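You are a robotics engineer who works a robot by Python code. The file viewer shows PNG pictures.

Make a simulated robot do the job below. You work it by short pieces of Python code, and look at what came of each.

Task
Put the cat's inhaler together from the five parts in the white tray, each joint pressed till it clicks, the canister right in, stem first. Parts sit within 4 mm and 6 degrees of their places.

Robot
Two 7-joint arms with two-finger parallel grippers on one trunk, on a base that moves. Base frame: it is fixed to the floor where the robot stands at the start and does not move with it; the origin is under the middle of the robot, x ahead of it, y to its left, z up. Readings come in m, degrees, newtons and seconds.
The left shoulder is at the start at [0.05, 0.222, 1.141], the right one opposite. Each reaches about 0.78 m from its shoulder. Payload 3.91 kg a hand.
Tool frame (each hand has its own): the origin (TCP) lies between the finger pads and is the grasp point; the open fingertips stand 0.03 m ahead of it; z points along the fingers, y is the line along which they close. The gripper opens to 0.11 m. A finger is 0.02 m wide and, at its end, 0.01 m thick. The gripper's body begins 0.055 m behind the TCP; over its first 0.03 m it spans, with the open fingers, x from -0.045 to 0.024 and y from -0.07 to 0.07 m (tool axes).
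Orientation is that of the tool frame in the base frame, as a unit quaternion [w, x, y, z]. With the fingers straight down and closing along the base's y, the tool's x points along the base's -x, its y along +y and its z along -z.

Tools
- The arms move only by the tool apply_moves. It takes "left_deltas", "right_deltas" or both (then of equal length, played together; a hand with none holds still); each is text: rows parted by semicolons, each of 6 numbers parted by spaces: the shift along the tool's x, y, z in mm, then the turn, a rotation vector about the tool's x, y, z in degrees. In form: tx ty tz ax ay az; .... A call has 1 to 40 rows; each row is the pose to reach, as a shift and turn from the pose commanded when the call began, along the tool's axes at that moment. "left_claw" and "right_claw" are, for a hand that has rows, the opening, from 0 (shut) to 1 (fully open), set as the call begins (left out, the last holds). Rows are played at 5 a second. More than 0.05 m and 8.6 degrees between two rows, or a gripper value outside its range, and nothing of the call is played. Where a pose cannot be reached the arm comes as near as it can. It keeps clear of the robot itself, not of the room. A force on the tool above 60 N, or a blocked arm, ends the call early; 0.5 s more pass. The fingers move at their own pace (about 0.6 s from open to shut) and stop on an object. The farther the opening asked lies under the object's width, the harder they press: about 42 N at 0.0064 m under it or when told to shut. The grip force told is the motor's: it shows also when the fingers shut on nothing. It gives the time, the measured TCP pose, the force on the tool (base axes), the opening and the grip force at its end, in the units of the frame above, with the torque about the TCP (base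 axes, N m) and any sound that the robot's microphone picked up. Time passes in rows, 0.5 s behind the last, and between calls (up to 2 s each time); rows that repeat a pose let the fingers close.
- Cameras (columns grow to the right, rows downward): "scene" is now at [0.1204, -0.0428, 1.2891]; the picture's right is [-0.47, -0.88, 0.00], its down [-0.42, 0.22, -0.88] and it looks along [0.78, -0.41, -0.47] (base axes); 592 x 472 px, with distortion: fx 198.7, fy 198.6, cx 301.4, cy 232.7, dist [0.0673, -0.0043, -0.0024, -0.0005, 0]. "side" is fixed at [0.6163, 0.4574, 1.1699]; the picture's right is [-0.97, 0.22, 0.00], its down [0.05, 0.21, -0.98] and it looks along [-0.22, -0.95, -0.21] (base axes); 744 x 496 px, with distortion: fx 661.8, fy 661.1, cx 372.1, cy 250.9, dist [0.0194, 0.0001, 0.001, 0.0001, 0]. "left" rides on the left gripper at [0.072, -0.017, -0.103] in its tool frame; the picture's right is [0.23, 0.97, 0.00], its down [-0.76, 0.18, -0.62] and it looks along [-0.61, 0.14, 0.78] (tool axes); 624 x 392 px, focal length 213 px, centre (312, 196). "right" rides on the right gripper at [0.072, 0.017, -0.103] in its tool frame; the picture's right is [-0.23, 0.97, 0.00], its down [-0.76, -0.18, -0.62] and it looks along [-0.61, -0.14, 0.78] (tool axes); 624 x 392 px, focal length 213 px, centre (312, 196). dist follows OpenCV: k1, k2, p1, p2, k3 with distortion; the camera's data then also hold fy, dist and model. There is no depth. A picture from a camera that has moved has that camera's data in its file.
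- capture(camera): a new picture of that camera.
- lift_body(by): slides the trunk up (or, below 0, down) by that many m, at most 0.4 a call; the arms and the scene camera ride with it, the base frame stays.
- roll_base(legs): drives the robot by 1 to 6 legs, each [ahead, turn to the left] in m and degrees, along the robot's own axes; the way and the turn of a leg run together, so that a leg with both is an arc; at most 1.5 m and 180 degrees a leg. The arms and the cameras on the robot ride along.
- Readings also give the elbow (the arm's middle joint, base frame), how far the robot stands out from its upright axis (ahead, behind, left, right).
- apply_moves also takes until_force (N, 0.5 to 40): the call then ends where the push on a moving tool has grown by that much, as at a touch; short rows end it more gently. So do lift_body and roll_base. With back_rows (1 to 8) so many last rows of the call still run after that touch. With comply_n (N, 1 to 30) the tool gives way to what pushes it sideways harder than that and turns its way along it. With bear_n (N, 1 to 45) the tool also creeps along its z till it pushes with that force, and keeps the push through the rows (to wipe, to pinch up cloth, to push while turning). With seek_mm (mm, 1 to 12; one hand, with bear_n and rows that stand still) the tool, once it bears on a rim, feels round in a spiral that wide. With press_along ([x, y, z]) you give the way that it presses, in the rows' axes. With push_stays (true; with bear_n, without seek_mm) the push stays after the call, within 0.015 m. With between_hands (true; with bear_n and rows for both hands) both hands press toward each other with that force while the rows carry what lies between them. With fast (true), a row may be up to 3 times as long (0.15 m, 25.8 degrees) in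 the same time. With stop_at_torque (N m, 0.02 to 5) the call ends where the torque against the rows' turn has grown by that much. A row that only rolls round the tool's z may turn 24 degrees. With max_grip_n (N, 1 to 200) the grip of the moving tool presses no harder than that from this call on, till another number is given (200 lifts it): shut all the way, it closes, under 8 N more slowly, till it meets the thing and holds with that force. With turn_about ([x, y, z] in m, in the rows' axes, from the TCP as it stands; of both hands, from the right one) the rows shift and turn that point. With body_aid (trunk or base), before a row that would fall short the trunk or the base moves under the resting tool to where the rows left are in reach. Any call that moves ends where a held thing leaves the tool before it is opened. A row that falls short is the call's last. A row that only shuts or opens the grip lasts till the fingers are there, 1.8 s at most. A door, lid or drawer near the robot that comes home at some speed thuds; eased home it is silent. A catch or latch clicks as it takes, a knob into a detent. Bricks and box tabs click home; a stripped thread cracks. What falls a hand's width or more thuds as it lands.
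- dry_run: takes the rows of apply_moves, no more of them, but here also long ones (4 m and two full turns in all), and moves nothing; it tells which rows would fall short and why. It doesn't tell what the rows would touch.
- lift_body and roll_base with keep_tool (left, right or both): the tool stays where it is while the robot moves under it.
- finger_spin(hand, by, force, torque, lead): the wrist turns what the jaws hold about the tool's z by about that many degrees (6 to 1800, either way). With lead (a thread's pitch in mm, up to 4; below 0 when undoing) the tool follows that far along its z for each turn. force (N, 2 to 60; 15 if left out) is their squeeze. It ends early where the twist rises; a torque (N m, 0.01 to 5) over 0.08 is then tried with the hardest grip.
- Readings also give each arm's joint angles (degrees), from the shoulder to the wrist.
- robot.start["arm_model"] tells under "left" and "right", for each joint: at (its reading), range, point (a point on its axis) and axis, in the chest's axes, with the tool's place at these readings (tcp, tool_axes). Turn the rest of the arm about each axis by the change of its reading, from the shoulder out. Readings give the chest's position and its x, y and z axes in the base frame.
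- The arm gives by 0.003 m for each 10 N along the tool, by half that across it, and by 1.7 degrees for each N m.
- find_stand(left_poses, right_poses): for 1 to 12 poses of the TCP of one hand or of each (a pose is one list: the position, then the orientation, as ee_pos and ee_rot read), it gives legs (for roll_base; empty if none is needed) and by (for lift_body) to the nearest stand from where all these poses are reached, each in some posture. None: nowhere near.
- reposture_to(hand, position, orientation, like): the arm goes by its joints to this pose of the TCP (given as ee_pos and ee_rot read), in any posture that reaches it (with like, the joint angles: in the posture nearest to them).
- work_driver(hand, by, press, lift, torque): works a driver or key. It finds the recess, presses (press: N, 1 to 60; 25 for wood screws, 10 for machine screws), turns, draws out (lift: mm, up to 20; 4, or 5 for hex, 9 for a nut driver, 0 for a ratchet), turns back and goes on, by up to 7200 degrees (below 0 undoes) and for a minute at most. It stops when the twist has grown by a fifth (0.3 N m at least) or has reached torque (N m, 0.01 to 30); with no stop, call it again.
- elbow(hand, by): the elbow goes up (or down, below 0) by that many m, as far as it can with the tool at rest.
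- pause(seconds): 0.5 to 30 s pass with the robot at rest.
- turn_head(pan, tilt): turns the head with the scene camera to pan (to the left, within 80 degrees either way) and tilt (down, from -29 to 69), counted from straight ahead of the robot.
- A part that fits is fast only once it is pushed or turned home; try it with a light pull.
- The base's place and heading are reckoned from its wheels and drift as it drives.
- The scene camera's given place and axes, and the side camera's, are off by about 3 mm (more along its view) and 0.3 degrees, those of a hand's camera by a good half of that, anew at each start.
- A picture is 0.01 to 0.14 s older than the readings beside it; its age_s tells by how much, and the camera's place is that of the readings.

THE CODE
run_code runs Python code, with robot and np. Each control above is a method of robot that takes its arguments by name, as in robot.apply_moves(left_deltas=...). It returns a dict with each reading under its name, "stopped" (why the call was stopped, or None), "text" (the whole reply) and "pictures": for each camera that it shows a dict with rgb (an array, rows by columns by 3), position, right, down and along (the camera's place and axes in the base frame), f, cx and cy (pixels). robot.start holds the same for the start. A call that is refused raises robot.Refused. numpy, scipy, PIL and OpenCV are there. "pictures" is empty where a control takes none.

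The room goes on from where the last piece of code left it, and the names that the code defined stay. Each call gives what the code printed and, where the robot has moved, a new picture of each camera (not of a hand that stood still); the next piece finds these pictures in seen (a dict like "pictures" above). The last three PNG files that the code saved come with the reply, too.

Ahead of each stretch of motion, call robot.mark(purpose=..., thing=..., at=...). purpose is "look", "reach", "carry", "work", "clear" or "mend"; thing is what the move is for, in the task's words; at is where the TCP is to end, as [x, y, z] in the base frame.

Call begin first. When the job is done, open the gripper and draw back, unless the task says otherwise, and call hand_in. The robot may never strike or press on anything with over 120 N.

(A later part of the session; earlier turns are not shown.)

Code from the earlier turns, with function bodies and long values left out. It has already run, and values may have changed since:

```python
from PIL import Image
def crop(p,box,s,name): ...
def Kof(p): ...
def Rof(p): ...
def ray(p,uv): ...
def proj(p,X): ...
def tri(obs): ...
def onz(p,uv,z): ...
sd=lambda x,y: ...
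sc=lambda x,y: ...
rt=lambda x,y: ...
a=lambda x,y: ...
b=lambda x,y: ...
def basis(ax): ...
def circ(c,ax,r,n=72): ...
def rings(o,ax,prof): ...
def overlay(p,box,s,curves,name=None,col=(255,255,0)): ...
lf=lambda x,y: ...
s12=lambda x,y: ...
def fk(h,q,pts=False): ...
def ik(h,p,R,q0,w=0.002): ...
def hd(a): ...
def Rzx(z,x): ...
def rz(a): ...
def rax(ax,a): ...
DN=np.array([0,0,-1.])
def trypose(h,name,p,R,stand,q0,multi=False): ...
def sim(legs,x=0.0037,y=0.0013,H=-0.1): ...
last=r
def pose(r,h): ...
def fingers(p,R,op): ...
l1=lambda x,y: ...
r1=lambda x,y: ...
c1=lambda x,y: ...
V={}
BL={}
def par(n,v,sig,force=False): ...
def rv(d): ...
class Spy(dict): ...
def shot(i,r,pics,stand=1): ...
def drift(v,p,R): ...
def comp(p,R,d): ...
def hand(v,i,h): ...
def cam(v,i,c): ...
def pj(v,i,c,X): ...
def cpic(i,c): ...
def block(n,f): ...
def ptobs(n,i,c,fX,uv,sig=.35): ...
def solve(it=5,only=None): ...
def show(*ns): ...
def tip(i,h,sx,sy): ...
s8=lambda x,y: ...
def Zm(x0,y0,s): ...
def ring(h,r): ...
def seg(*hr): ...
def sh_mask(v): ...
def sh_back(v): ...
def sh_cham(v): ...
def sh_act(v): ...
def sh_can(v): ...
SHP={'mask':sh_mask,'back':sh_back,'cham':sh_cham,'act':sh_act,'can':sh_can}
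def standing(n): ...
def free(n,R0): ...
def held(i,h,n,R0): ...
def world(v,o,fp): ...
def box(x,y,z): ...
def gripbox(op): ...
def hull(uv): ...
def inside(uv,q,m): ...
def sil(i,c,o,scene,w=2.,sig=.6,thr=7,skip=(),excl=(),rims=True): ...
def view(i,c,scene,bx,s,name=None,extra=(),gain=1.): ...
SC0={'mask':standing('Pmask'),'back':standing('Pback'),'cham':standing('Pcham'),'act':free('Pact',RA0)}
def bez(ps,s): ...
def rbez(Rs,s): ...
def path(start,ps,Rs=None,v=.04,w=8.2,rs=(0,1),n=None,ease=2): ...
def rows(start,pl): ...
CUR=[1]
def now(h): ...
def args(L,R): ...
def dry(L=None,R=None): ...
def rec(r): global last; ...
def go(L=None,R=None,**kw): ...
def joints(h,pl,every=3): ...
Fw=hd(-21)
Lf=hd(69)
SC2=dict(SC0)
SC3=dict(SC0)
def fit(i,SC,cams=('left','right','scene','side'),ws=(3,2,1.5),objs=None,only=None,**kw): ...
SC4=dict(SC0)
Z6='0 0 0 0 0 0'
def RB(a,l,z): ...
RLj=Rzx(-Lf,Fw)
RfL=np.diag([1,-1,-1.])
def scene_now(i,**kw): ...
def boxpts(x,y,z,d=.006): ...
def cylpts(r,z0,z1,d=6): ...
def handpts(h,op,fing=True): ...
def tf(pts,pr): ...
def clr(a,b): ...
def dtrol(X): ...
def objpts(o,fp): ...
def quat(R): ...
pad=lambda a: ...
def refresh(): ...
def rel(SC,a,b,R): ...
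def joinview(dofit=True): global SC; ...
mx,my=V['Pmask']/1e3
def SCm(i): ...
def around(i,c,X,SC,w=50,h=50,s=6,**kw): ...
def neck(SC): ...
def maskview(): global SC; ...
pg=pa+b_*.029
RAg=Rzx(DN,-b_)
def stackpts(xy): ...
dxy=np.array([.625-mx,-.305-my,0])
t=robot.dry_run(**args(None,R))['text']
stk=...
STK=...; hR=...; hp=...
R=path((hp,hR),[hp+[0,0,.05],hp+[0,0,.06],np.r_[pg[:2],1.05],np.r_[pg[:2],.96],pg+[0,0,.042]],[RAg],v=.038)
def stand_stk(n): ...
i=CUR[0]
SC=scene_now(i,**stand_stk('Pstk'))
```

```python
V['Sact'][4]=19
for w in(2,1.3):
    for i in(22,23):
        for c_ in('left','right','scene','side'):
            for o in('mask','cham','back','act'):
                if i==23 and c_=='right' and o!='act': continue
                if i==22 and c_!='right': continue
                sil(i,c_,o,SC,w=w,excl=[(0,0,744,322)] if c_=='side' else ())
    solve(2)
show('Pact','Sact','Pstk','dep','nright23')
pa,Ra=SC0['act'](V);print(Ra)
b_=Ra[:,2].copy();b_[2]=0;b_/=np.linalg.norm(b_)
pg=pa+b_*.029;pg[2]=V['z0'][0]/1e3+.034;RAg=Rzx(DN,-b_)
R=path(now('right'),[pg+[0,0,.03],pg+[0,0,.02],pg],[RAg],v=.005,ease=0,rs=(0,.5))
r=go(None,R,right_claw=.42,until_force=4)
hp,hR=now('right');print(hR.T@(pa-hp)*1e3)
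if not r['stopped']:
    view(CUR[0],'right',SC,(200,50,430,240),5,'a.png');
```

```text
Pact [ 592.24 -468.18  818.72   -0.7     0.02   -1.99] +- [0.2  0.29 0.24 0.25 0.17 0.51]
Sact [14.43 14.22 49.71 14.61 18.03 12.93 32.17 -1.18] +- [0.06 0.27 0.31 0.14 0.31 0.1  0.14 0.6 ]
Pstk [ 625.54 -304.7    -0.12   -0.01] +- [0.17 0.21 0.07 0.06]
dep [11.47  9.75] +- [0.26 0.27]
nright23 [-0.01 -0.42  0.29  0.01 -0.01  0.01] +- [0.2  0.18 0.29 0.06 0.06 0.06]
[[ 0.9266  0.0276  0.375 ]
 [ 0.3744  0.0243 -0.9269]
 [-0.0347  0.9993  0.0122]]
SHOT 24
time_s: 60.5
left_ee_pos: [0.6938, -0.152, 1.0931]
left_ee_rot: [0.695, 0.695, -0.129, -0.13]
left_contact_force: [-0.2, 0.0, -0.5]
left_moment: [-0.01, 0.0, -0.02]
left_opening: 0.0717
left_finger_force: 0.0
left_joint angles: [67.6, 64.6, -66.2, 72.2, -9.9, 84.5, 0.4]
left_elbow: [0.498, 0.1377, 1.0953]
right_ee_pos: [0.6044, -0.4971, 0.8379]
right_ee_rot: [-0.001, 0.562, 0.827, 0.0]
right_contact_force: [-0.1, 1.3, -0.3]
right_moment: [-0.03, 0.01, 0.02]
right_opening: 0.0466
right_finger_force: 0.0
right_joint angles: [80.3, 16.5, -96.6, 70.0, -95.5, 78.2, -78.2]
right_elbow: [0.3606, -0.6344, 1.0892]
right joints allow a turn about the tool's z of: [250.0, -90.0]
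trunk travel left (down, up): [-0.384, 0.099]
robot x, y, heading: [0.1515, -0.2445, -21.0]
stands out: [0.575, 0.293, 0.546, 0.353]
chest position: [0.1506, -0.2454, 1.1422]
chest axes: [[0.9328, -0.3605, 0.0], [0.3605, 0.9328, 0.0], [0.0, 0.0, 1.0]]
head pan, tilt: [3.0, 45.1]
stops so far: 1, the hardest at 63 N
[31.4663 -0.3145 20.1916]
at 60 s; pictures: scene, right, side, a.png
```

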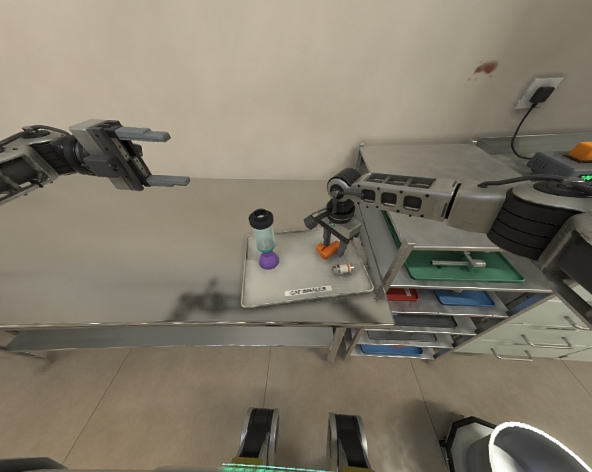

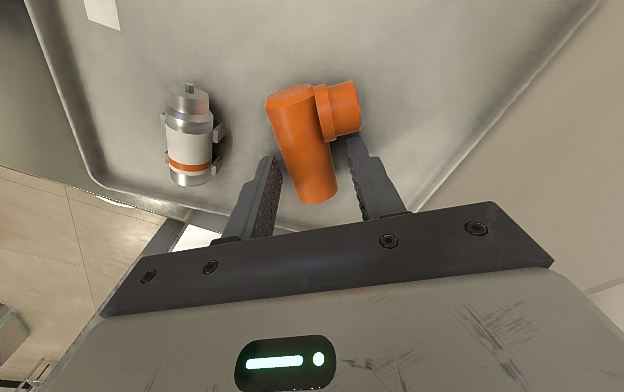

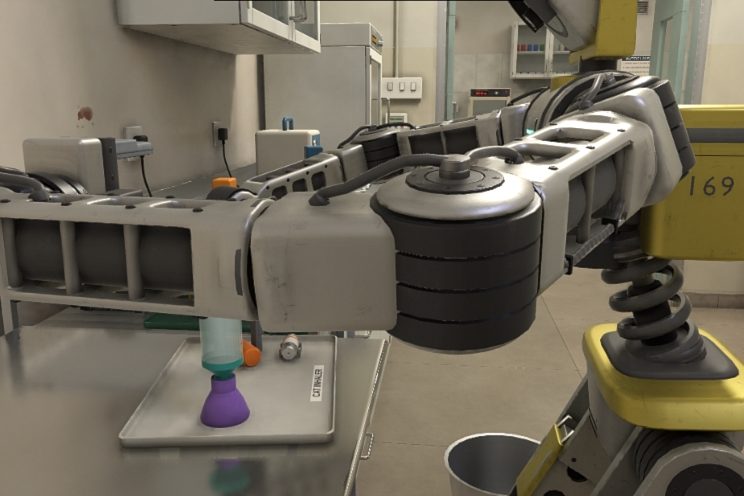

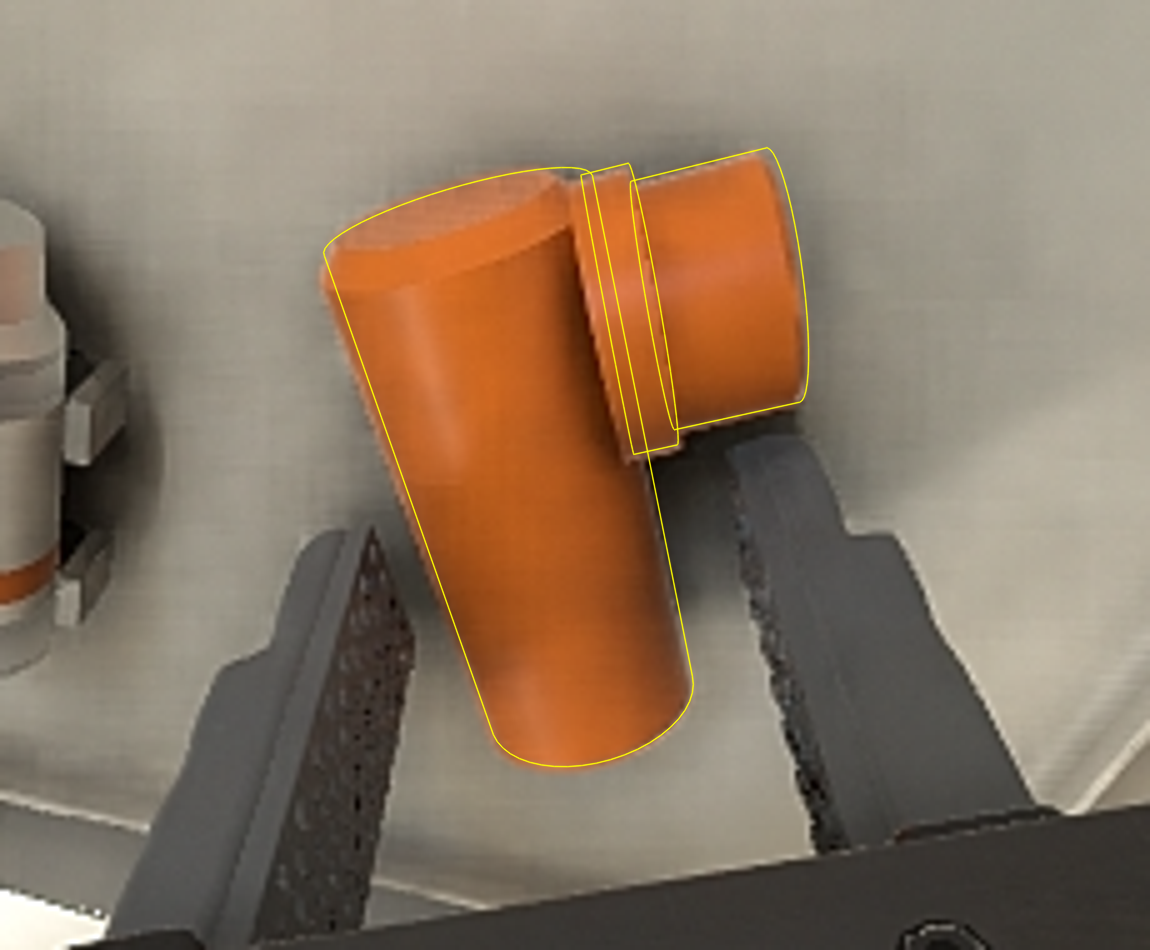

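```python
for w in(2,1.3):
    sil(24,'right','act',SC,w=w);solve(2)
hp,hR=now('right');pa,Ra=SC0['act'](V);d=hR.T@(pa-hp)*1e3;print(d)
rec(robot.apply_moves(right_deltas='%.2f %.2f 0 0 0 0; %.2f %.2f 0 0 0 0'%((d[0]-38)*.6,d[1]*.6,d[0]-38,d[1])))
rec(robot.apply_moves(right_deltas=Z6,right_claw=0))
hp,hR=now('right');d=hR.T@(pa-hp)*1e3;print(d,hR.T@Ra)
RAh=np.array([[0,0,-1.],[1,0,0],[0,-1,0]])
par('Hact',[d[0],0,d[2],0,0,-1],[2,1,1,1.5,1,3],True)
def SCa(i): return scene_now(i,act=held(i,'right','Hact',RAh),**stand_stk('Pstk'))
i=CUR[0];SC=SCa(i)
for w in(3,2,1.3):
    sil(i,'right','act',SC,w=w);sil(i,'scene','act',SC,w=w);solve(2)
show('Hact','Sact')
view(i,'right',SC,(140,40,400,230),5,'a.png');
```

```text
[30.9013 -0.8422 19.7133]
SHOT 25
time_s: 61.2
left_ee_pos: [0.6938, -0.152, 1.0931]
left_ee_rot: [0.695, 0.695, -0.129, -0.13]
left_contact_force: [0.0, -0.7, -0.3]
left_moment: [-0.03, 0.02, 0.01]
left_opening: 0.0717
left_finger_force: 0.1
left_joint angles: [67.6, 64.6, -66.2, 72.2, -9.9, 84.5, 0.4]
left_elbow: [0.498, 0.1377, 1.0953]
right_ee_pos: [0.6059, -0.5036, 0.8389]
right_ee_rot: [-0.001, 0.562, 0.827, 0.0]
right_contact_force: [-0.1, 0.0, 0.1]
right_moment: [0.01, 0.0, -0.01]
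right_opening: 0.0466
right_finger_force: 0.1
right_joint angles: [80.3, 16.8, -96.5, 69.0, -95.3, 78.1, -79.6]
right_elbow: [0.3613, -0.6359, 1.0894]
right joints allow a turn about the tool's z of: [250.0, -90.0]
trunk travel left (down, up): [-0.384, 0.099]
robot x, y, heading: [0.1515, -0.2445, -21.0]
stands out: [0.577, 0.293, 0.546, 0.355]
chest position: [0.1506, -0.2454, 1.1422]
chest axes: [[0.9328, -0.3605, 0.0], [0.3605, 0.9328, 0.0001], [0.0, -0.0001, 1.0]]
head pan, tilt: [3.0, 45.1]
stops so far: 1, the hardest at 63 N
SHOT 26
time_s: 62.0
left_ee_pos: [0.6938, -0.152, 1.0931]
left_ee_rot: [0.695, 0.695, -0.129, -0.13]
left_contact_force: [-0.2, -1.3, 0.1]
left_mean force: [-0.01, 0.07, 0.33]
left_moment: [0.0, 0.02, -0.01]
left_opening: 0.0717
left_finger_force: 0.1
left_joint angles: [67.6, 64.6, -66.2, 72.2, -9.9, 84.5, 0.4]
left_elbow: [0.498, 0.1377, 1.0953]
right_ee_pos: [0.6059, -0.5035, 0.8389]
right_ee_rot: [-0.002, 0.559, 0.829, 0.0]
right_contact_force: [-0.5, 0.6, 0.4]
right_mean force: [-0.05, -0.32, 0.11]
right_moment: [0.0, -0.01, -0.02]
right_opening: 0.0273
right_finger_force: 41.6
right_joint angles: [80.3, 16.8, -96.5, 69.0, -95.3, 78.1, -79.9]
right_elbow: [0.3613, -0.6359, 1.0894]
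right joints allow a turn about the tool's z of: [250.0, -90.0]
trunk travel left (down, up): [-0.384, 0.099]
robot x, y, heading: [0.1515, -0.2445, -21.0]
stands out: [0.577, 0.293, 0.546, 0.355]
chest position: [0.1506, -0.2454, 1.1422]
chest axes: [[0.9328, -0.3605, 0.0], [0.3605, 0.9328, 0.0], [0.0, 0.0, 1.0]]
head pan, tilt: [3.0, 45.1]
stops so far: 1, the hardest at 63 N
[37.2668  0.5109 19.9315] [[-0.0009  0.0084 -1.    ]
 [ 0.9991  0.0426 -0.0006]
 [ 0.0426 -0.9991 -0.0084]]
Hact [38.21  0.39 19.53  0.11  0.07 -4.01] +- [0.2  0.13 0.33 0.58 0.26 0.83]
Sact [14.47 14.76 49.36 14.75 18.46 13.01 32.07 -0.89] +- [0.05 0.15 0.21 0.08 0.16 0.06 0.1  0.33]
at 62 s; pictures: scene, right, side, a.png
```

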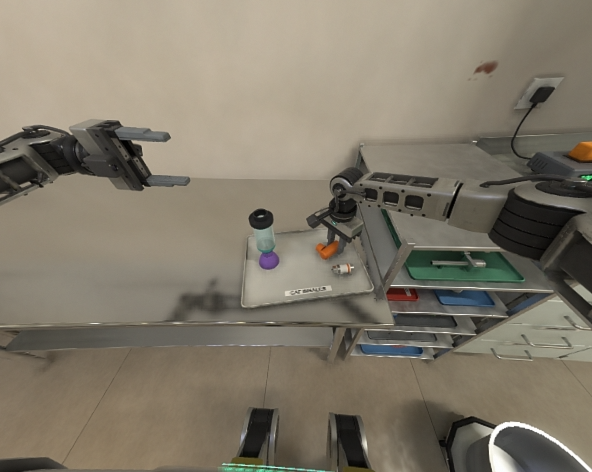

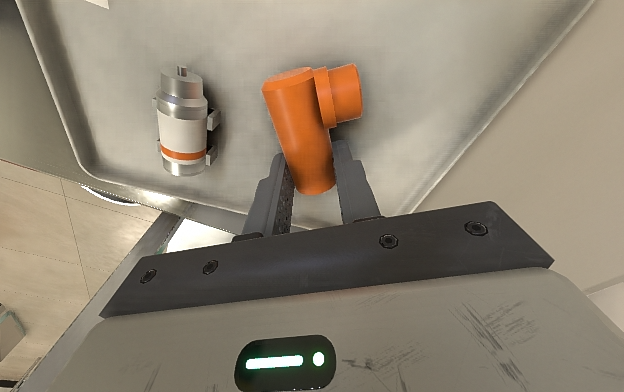

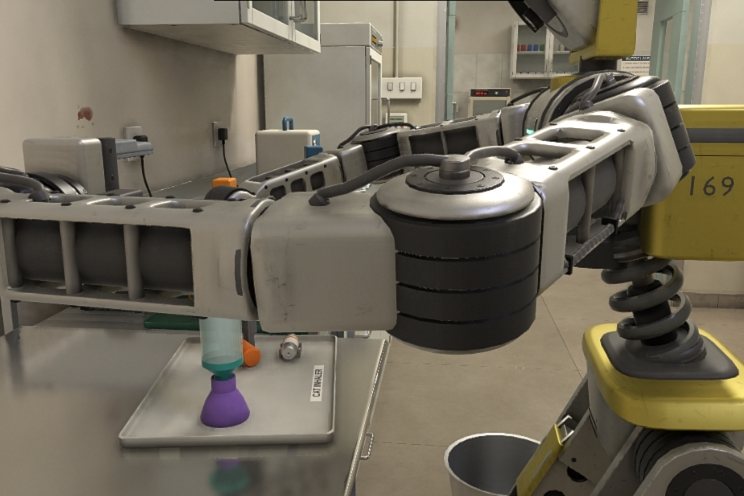

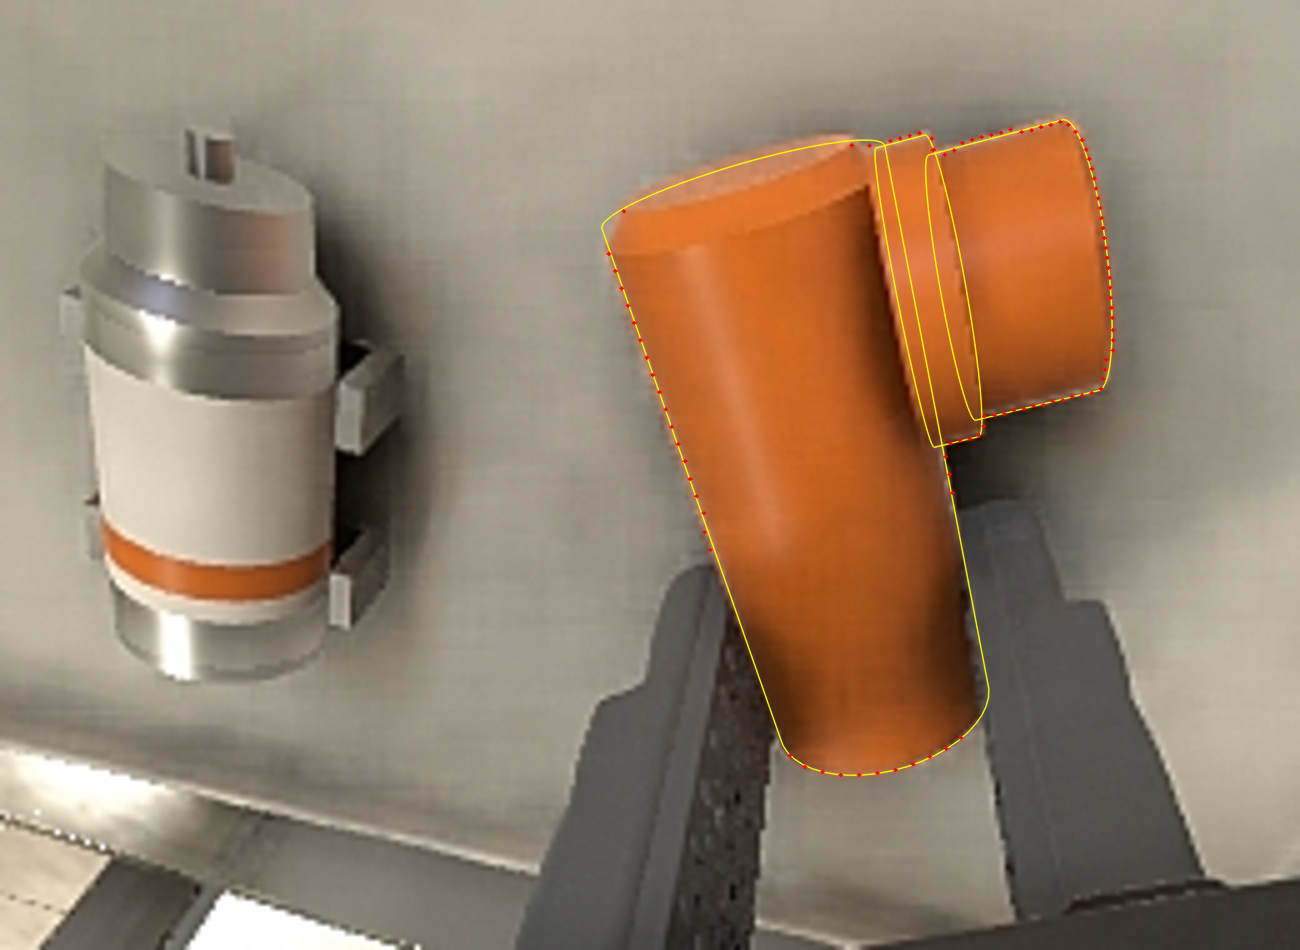

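```python
def sh_act(v):
    rb,l0,l1,rc,c1_,rm,m1,an=v['Sact'];M=rv([0,90+an,0])
    return [seg((-l0,rb-1.5),(-l0+2.3,rb),(l1,rb)),seg((c1_-5,rc),(c1_,rc))@M.T,seg((c1_,rm),(m1,rm))@M.T],[]
SHP['act']=sh_act
par('Sact',[14.4,15,49.5,14.6,18.5,12.9,32,0],[1,1,1,1,1,1,1,.2])
olds=[n for n in BL if n[0]=='sil' and n[3]=='act']
def scn(i):
    if i<=1: return SC0
    if i==2: return SC2
    if i==3: return SC3
    if i<=6: return SC4
    if i<=10: return scene_now(i,cham=held(i,'left','Hcham',RfL))
    if i<=15: return scene_now(i,cham=held(i,'left','Hcham',RfL),back=held(i,'right','Hback',RfL))
    if i<=19: return SCm(i)
    if i<=25: return scene_now(i,**stand_stk('Pstk'))
    return SCa(i)
for n in olds: del BL[n]
for w in(2,1.3):
    for n in olds:
        if n[1] in(0,1,8,17,22,23,24,26): sil(n[1],n[2],'act',scn(n[1]),w=w)
    solve(2)
show('Pact','Hact','Sact','Pstk')
def port(SC):
    p,R=SC['back'](V);return p+R@[0,0,V['Sback'][3]/1e3]
def tool_for(pobj,Robj,n,R0):
    Rh=R0@rv(V[n][3:6]);Rt=Robj@Rh.T;return pobj-Rt@V[n][:3]/1e3,Rt
pt=port(SC);print(pt)
RAin=Rzx(-Fw,DN)
tp,tR=tool_for(pt+[0,0,.032+.018],RAin,'Hact',RAh)
hp,hR=now('right');lp,lR=now('left')
R=path((hp,hR),[hp+[0,0,.13],np.r_[hp[:2]+[-.02,.04],1.06],tp+[0,0,.04]-Lf*.03,tp],[tR],rs=(.1,.92))
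pLg=pt+[0,0,.0185]-Fw*.038+Lf*.018
L=path((lp,lR),[pLg+Lf*.10],[RLj],n=12)
n=max(len(L),len(R))
RP=np.vstack([handpts('right',.028),objpts('act',(V['Hact'][:3]/1e3,RAh))]);LP=handpts('left',.05)
print(np.array([clr(tf(LP,a),tf(RP,b)) for a,b in zip(pad(L),pad(R))]).min(),np.array([clr(STK,tf(RP,b)) for b in R]),min(dtrol(tf(RP,b)) for b in R),clr(STK,tf(LP,L[-1])))
dry(L,R);joints('right',R);joints('left',L,6)
```

```text
Pact [ 592.35 -468.9   818.59   -0.21    0.25   -1.86] +- [0.17 0.21 0.25 0.29 0.15 0.53]
Hact [38.2   0.38 19.71 -0.05  0.09 -1.93] +- [0.18 0.13 0.34 0.56 0.24 0.82]
Sact [14.52 15.59 49.35 14.81 18.81 13.03 32.34 -0.16] +- [0.06 0.12 0.21 0.07 0.13 0.06 0.12 0.17]
Pstk [ 625.54 -304.74   -0.12   -0.01] +- [0.16 0.21 0.07 0.06]
[ 0.6255 -0.3044  0.9824]
0.07327694398759413 [0.0632 0.0642 0.08   0.099  0.1032 0.0958 0.0875 0.0791 0.0739 0.0721 0.0705 0.067  0.0638 0.0602 0.0549 0.0497 0.0448 0.0404 0.0363 0.0316 0.0262
 0.0173] 0.08304152161364292 0.06343913140932969
12 22 every row is in reach
0 [ 0.606 -0.503  0.852] [ 82  18 -96  71 -95  79 -79] 0.0 0.0 [ 0.36 -0.64  1.1 ]
3 [ 0.603 -0.495  0.923] [ 86  17 -90  67 -83  90 -74] 0.0 0.0 [ 0.36 -0.64  1.12]
6 [ 0.597 -0.477  0.974] [ 87  15 -84  57 -68  98 -62] 0.0 0.0 [ 0.37 -0.63  1.13]
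9 [ 0.591 -0.448  1.013] [ 86  17 -79  56 -55  98 -44] 0.0 0.0 [ 0.36 -0.64  1.12]
12 [ 0.585 -0.412  1.039] [ 81  21 -75  65 -44  87 -23] 0.0 0.0 [ 0.35 -0.66  1.1 ]
15 [ 0.581 -0.373  1.051] [ 75  27 -73  80 -37  66  -6] 0.0 0.0 [ 0.32 -0.68  1.08]
18 [ 0.579 -0.337  1.05 ] [ 68  30 -74  94 -35  40   8] 0.0 0.0 [ 0.3  -0.69  1.05]
21 [ 0.583 -0.309  1.034] [ 64  29 -77  99 -35  24  13] 0.0 0.0 [ 0.3  -0.68  1.03]
0 [ 0.692 -0.153  1.09 ] [ 67  65 -66  74 -10  84   0] 0.0 0.0 [0.5  0.14 1.09]
6 [ 0.657 -0.169  1.038] [ 59  68 -68  83  -8  77  -8] 0.0 0.0 [0.48 0.15 1.08]
11 [ 0.632 -0.181  1.001] [ 54  69 -69  88  -8  72 -15] 0.0 0.0 [0.47 0.16 1.07]
at 62 s; pictures: scene, side
```

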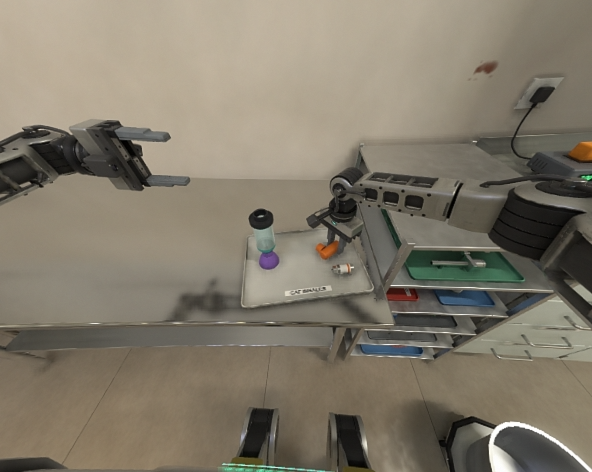

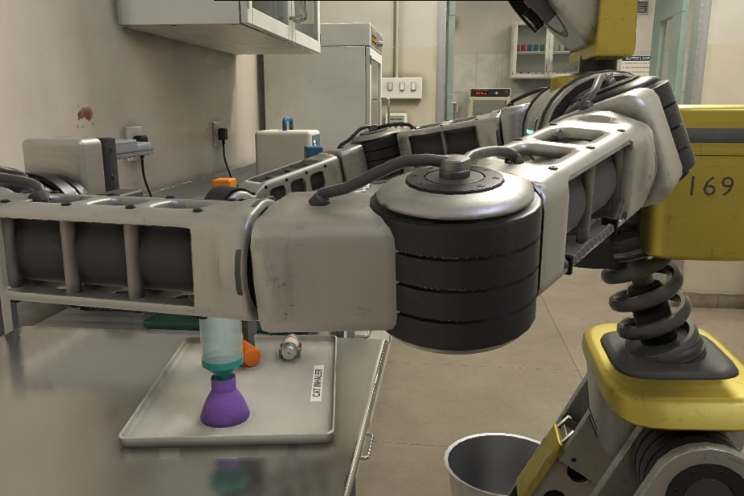

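```python
robot.mark(purpose='carry',thing='the actuator to the back piece',at=list(tp))
go(L,R,left_claw=.42)
refresh()
i=CUR[0];SC=SCa(i)
def actview(i,SC,X=None):
    X=port(SC)+[0,0,.015] if X is None else X
    Image.fromarray(np.hstack([around(i,'scene',X,SC,35,45,10),around(i,'left',X,SC,75,75,6)])).save('a.png')
    around(i,'right',X,SC,110,80,6,name='b.png')
actview(i,SC)
```

```text
SHOT 27
time_s: 66.9
left_ee_pos: [0.6331, -0.1802, 1.0003]
left_ee_rot: [0.695, 0.695, -0.129, -0.13]
left_contact_force: [0.2, -0.3, 0.5]
left_moment: [0.01, 0.0, 0.02]
left_opening: 0.0456
left_finger_force: 0.1
left_joint angles: [52.8, 68.3, -68.1, 87.2, -8.3, 72.9, -14.2]
left_elbow: [0.4716, 0.1536, 1.0713]
right_ee_pos: [0.5829, -0.31, 1.0335]
right_ee_rot: [-0.684, 0.706, -0.13, 0.128]
right_contact_force: [0.5, 0.3, 0.2]
right_moment: [0.03, -0.02, -0.05]
right_opening: 0.0273
right_finger_force: 42.1
right_joint angles: [62.6, 28.6, -74.5, 98.6, -38.1, 25.4, 15.3]
right_elbow: [0.2975, -0.6748, 1.0223]
left joints allow a turn about the tool's z of: [200.0, -200.0]
right joints allow a turn about the tool's z of: [240.0, -210.0]
trunk travel left (down, up): [-0.384, 0.099]
robot x, y, heading: [0.1515, -0.2445, -21.0]
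stands out: [0.528, 0.293, 0.552, 0.413]
chest position: [0.1488, -0.2464, 1.1424]
chest axes: [[0.9328, -0.3605, 0.0], [0.3605, 0.9328, 0.0001], [-0.0001, 0.0, 1.0]]
head pan, tilt: [3.0, 45.1]
stops so far: 1, the hardest at 63 N
at 67 s; pictures: scene, right, left, side, a.png, b.png
```

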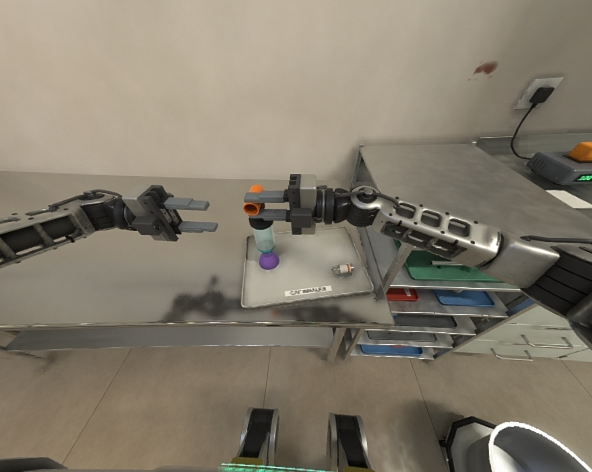

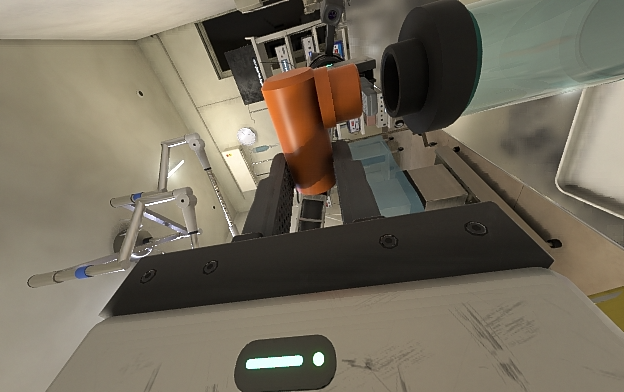

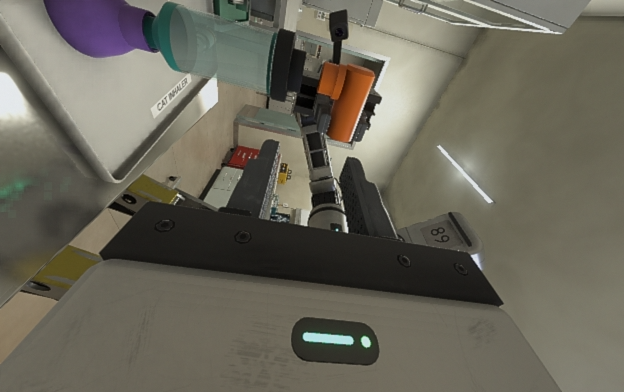

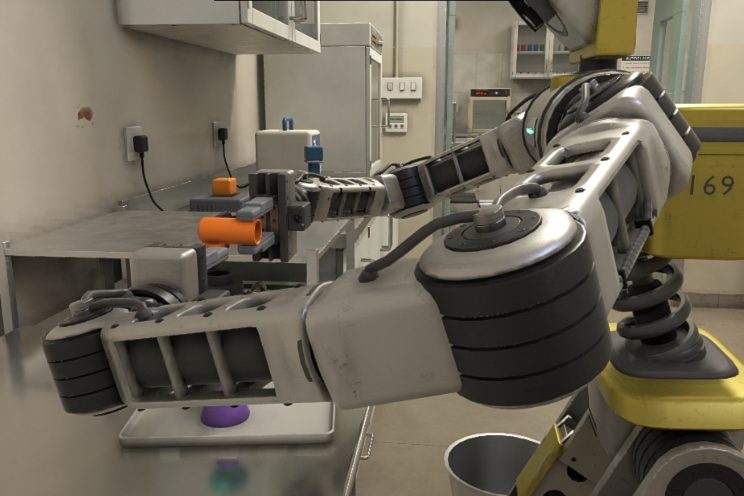

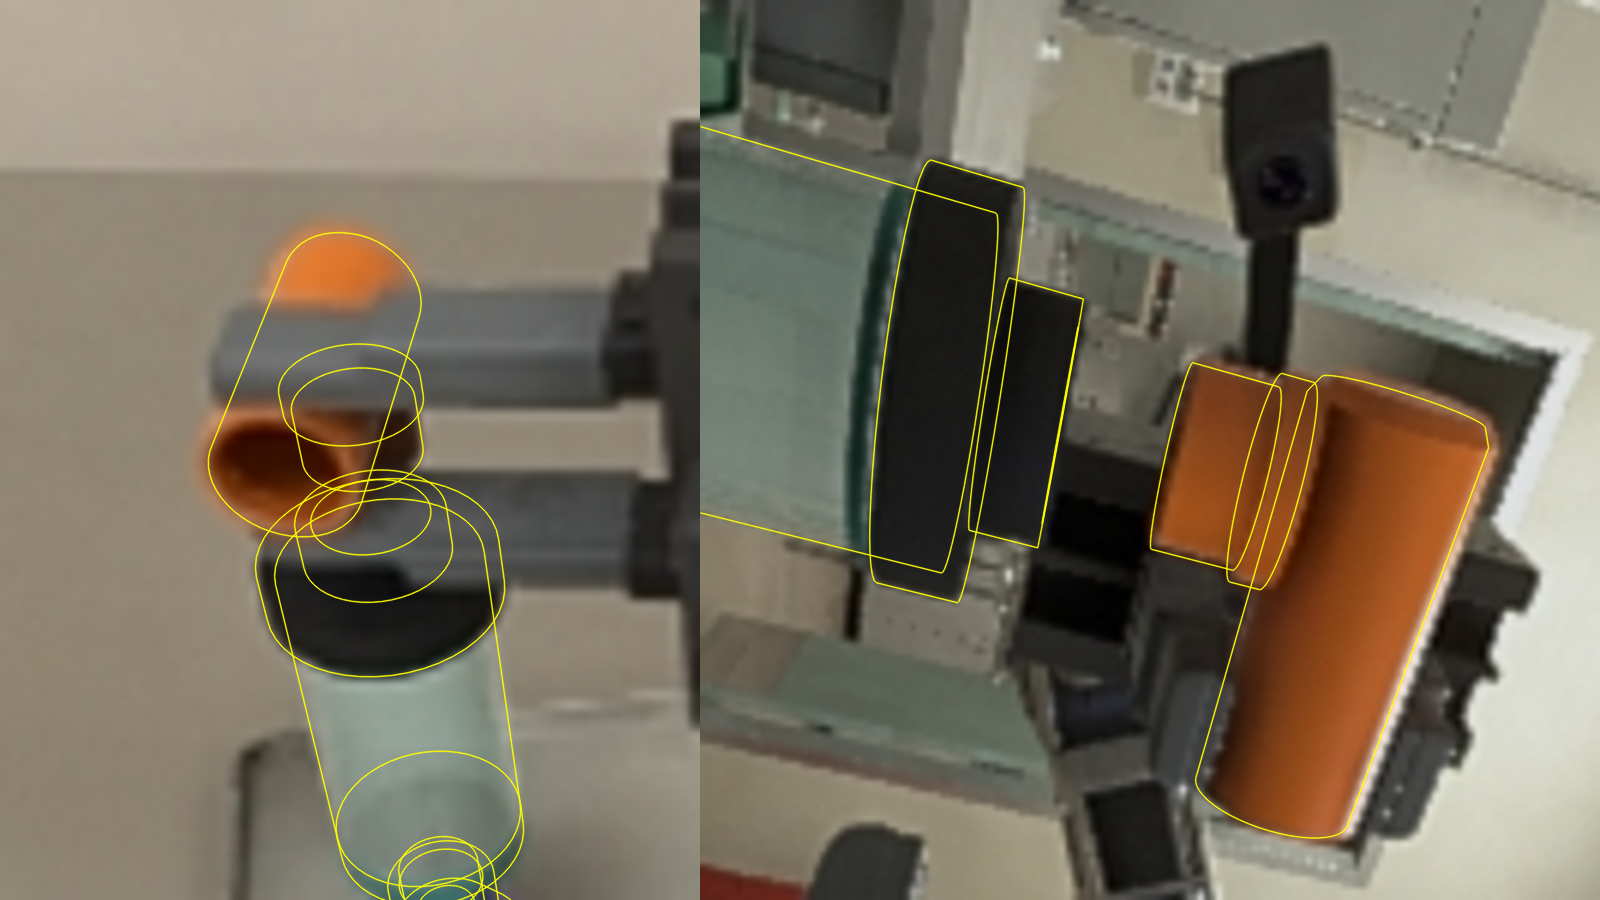

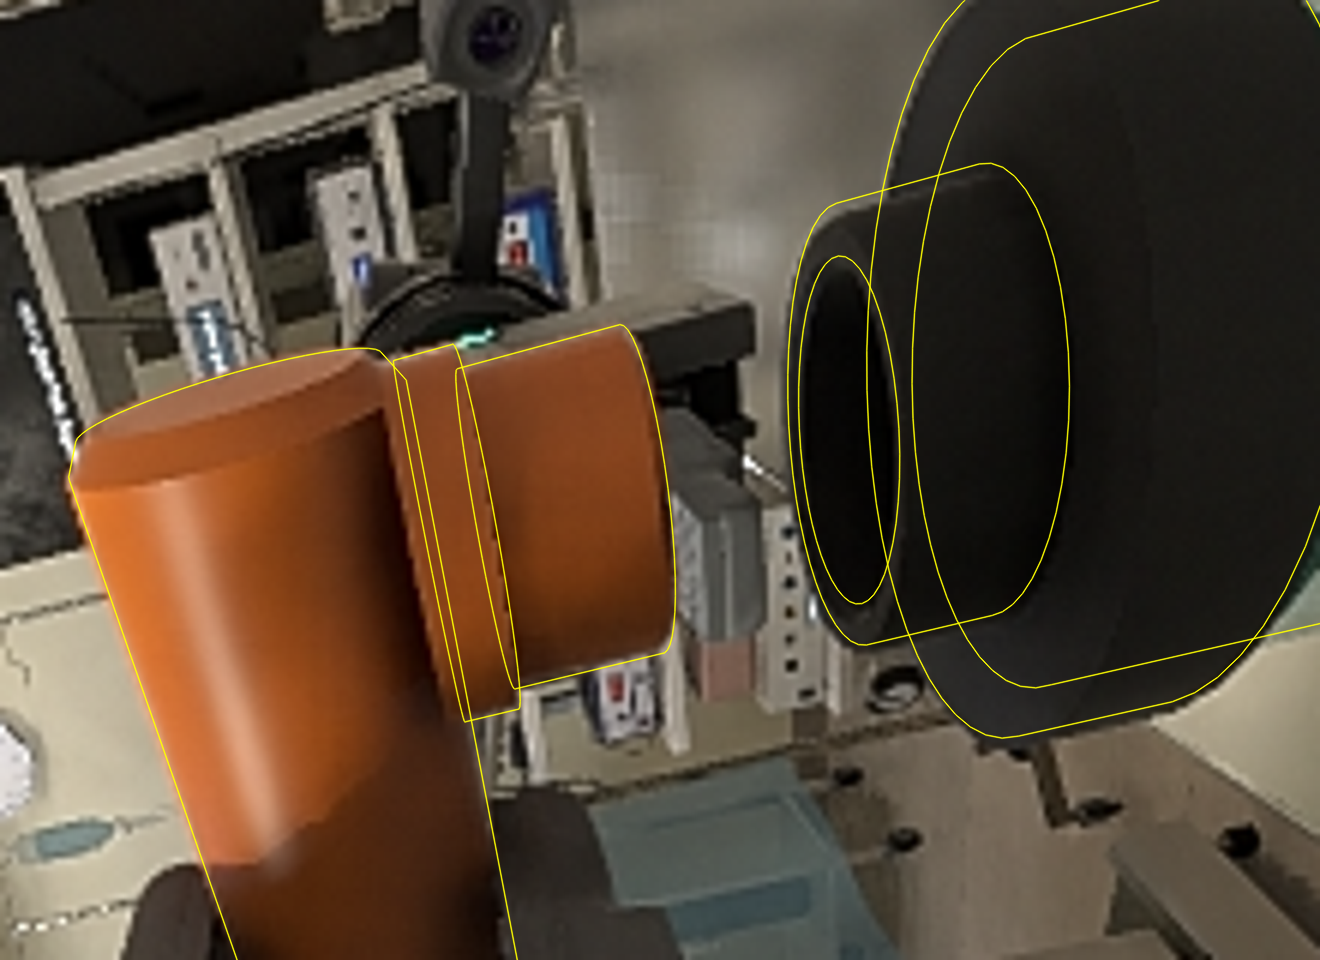

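```python
for w in(2.5,1.5,1.2):
    for c_ in('left','right','scene'):
        for o in('act','back','cham','mask'):
            if c_=='right' and o=='mask': continue
            sil(27,c_,o,SC,w=w)
    sil(27,'side','act',SC,w=w,excl=[(0,245,744,496)])
    solve(2)
show('Hact','Sact','Pstk','nright27','nleft27','Sback','cright')
def mouth(SC):
    p,R=SC['act'](V);t=p+R@[V['Sact'][6]/1e3,0,0];print('mouth-port',(t-port(SC))*1e3,'axis',R[:,0]);return t-port(SC),R
mouth(SC);actview(27,SC);around(27,'side',port(SC)+[0,0,.05],SC,60,35,10,name='c.png');
```

```text
Hact [38.27  0.22 20.14 -0.2   0.07 -1.86] +- [0.14 0.11 0.24 0.36 0.17 0.55]
Sact [14.55 15.67 49.61 14.84 19.   13.07 32.55 -0.2 ] +- [0.05 0.1  0.15 0.06 0.12 0.04 0.1  0.16]
Pstk [ 625.48 -304.65   -0.08   -0.03] +- [0.15 0.19 0.06 0.04]
nright27 [ 0.47 -0.07  0.46 -0.03 -0.01 -0.01] +- [0.19 0.18 0.23 0.06 0.06 0.05]
nleft27 [-0.31 -0.24  0.51  0.05 -0.03  0.03] +- [0.18 0.18 0.24 0.05 0.06 0.04]
Sback [27.52 12.92 16.8  23.99 13.35] +- [0.03 0.08 0.07 0.07 0.03]
cright [-0.16  0.17  5.09  0.12  0.07  0.06] +- [0.14 0.16 0.19 0.05 0.04 0.03]
mouth-port [ 0.487  -0.1788 17.4752] axis [ 0.0044  0.0001 -1.    ]
at 67 s; pictures: a.png, b.png, c.png
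```

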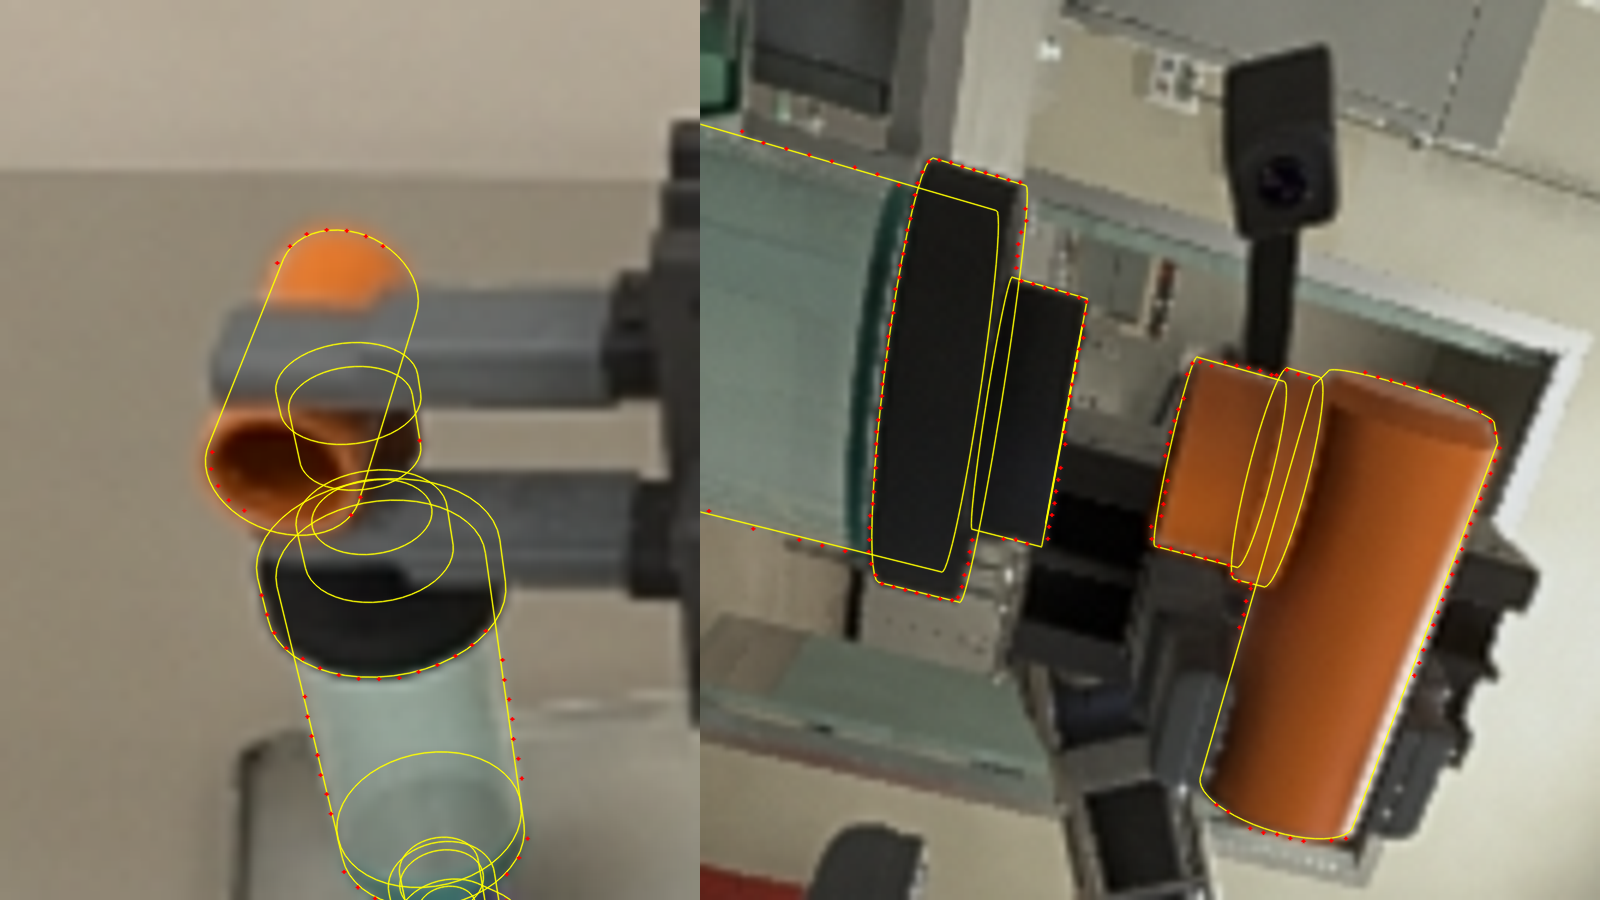

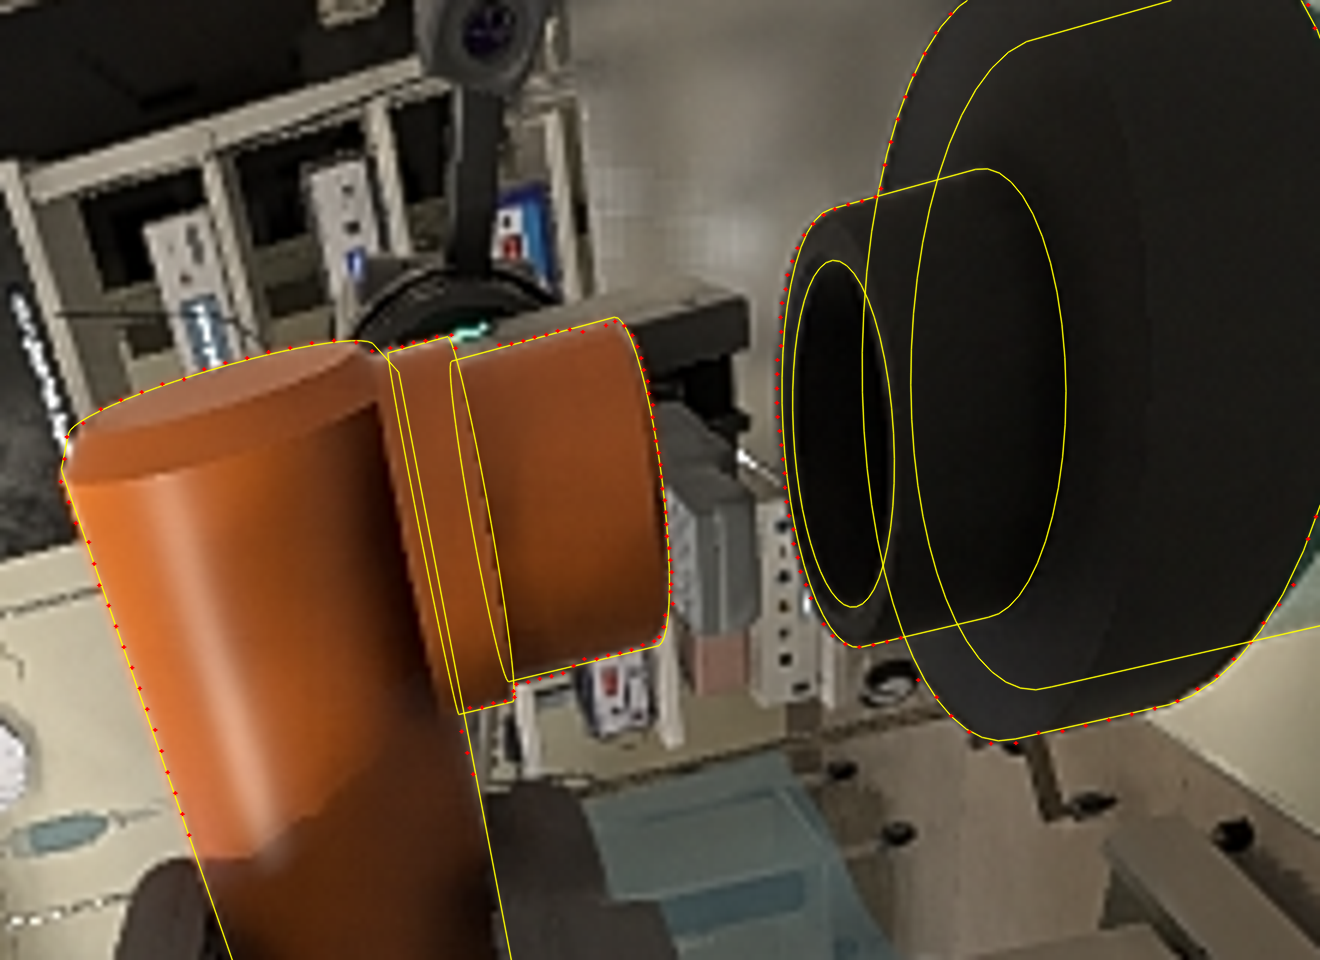

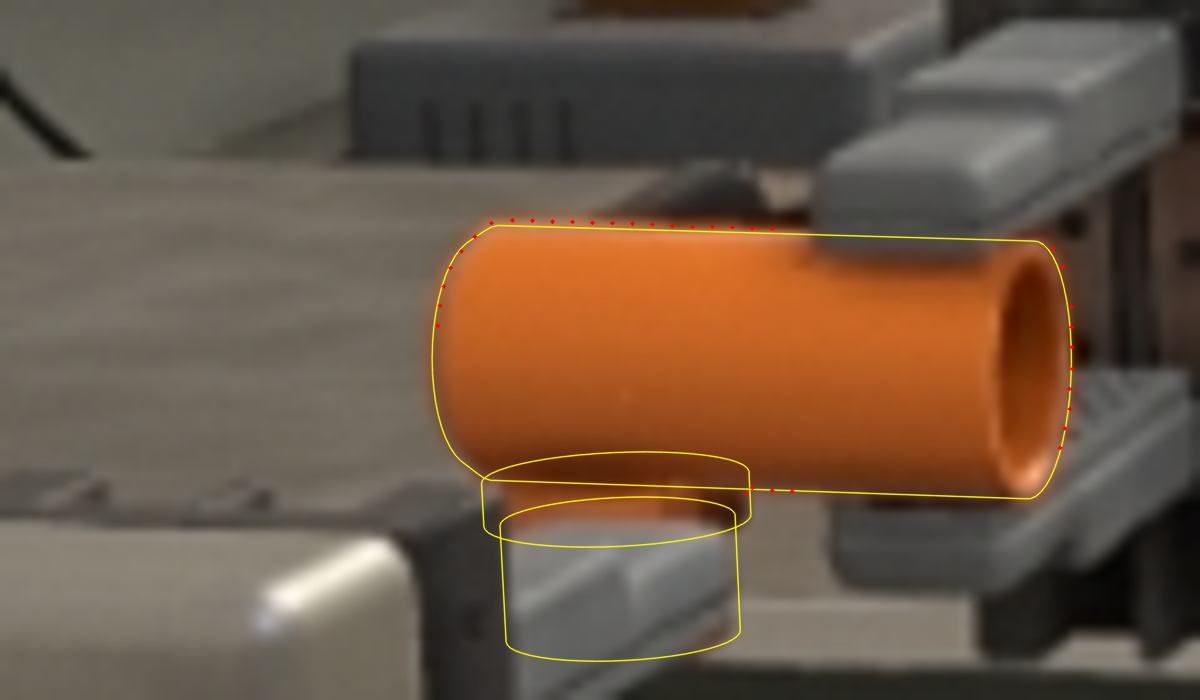

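```python
d,_=mouth(SC);hp,hR=now('right')
R=[(hp+np.array([-d[0],-d[1],-z/1e3]),hR) for z in(4,9,13,16,18,20,22.5,25,27.5,29.5,31)]
robot.mark(purpose='work',thing='the actuator into the back piece',at=list(R[-1][0]))
go(None,R,until_force=3)
def actfit():
    global SC
    i=CUR[0];n='Pstk%d'%i;par(n,V['Pstk'],[2,2,1,1]);SC=scene_now(i,act=held(i,'right','Hact',RAh),**stand_stk(n))
    for w in(2.5,1.5,1.2):
        for c_ in('left','right','scene'):
            for o in('act','back','cham','mask'):
                if not(c_=='right' and o=='mask'): sil(i,c_,o,SC,w=w)
        solve(2,['nleft%d'%i,'nright%d'%i,'nscene%d'%i,n])
    for k in list(BL):
        if k[0]=='sil' and k[1]==i: del BL[k]
    par(n,V[n].copy(),.3);show(n);mouth(SC)
    X=port(SC)+[0,0,.005]
    Image.fromarray(np.hstack([around(i,'left',X,S_,60,70,6,gain=1.3) for S_ in(SC,{})])).save('a.png');around(i,'right',X,SC,110,80,5,name='b.png',gain=1.3)
actfit()
```

```text
mouth-port [ 0.487  -0.1788 17.4752] axis [ 0.0044  0.0001 -1.    ]
SHOT 28
time_s: 69.6
left_ee_pos: [0.6331, -0.1801, 1.0002]
left_ee_rot: [0.695, 0.695, -0.129, -0.13]
left_contact_force: [0.1, 0.3, -0.6]
left_moment: [0.01, 0.02, 0.02]
left_opening: 0.0456
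left_finger_force: 0.0
left_joint angles: [52.8, 68.3, -68.1, 87.1, -8.3, 72.9, -14.2]
left_elbow: [0.4716, 0.1536, 1.0713]
right_ee_pos: [0.5821, -0.3069, 1.0057]
right_ee_rot: [-0.686, 0.704, -0.13, 0.127]
right_contact_force: [0.3, 1.8, 1.0]
right_moment: [0.23, -0.04, 0.02]
right_opening: 0.0273
right_finger_force: 42.0
right_joint angles: [57.9, 27.5, -73.3, 96.5, -38.4, 26.8, 10.8]
right_elbow: [0.2899, -0.669, 0.9999]
right joints allow a turn about the tool's z of: [240.0, -200.0]
trunk travel left (down, up): [-0.385, 0.098]
robot x, y, heading: [0.1515, -0.2445, -21.0]
stands out: [0.528, 0.293, 0.552, 0.409]
chest position: [0.1488, -0.2463, 1.1424]
chest axes: [[0.9328, -0.3605, 0.0001], [0.3605, 0.9328, 0.0], [-0.0001, 0.0001, 1.0]]
head pan, tilt: [3.0, 45.1]
heard: snap
stops so far: 1, the hardest at 63 N
stopped in row 11 (right hand): the force on the tool changed by as much as was asked; the commanded pose now lies on the row's line, as far along as the tool got
Pstk28 [ 624.9  -307.38   -1.02   -0.08] +- [0.3  0.31 0.1  0.08]
mouth-port [-0.4131  1.8246 -9.5517] axis [ 0.0046  0.005  -1.    ]
at 70 s; pictures: scene, right, side, a.png, b.png
```

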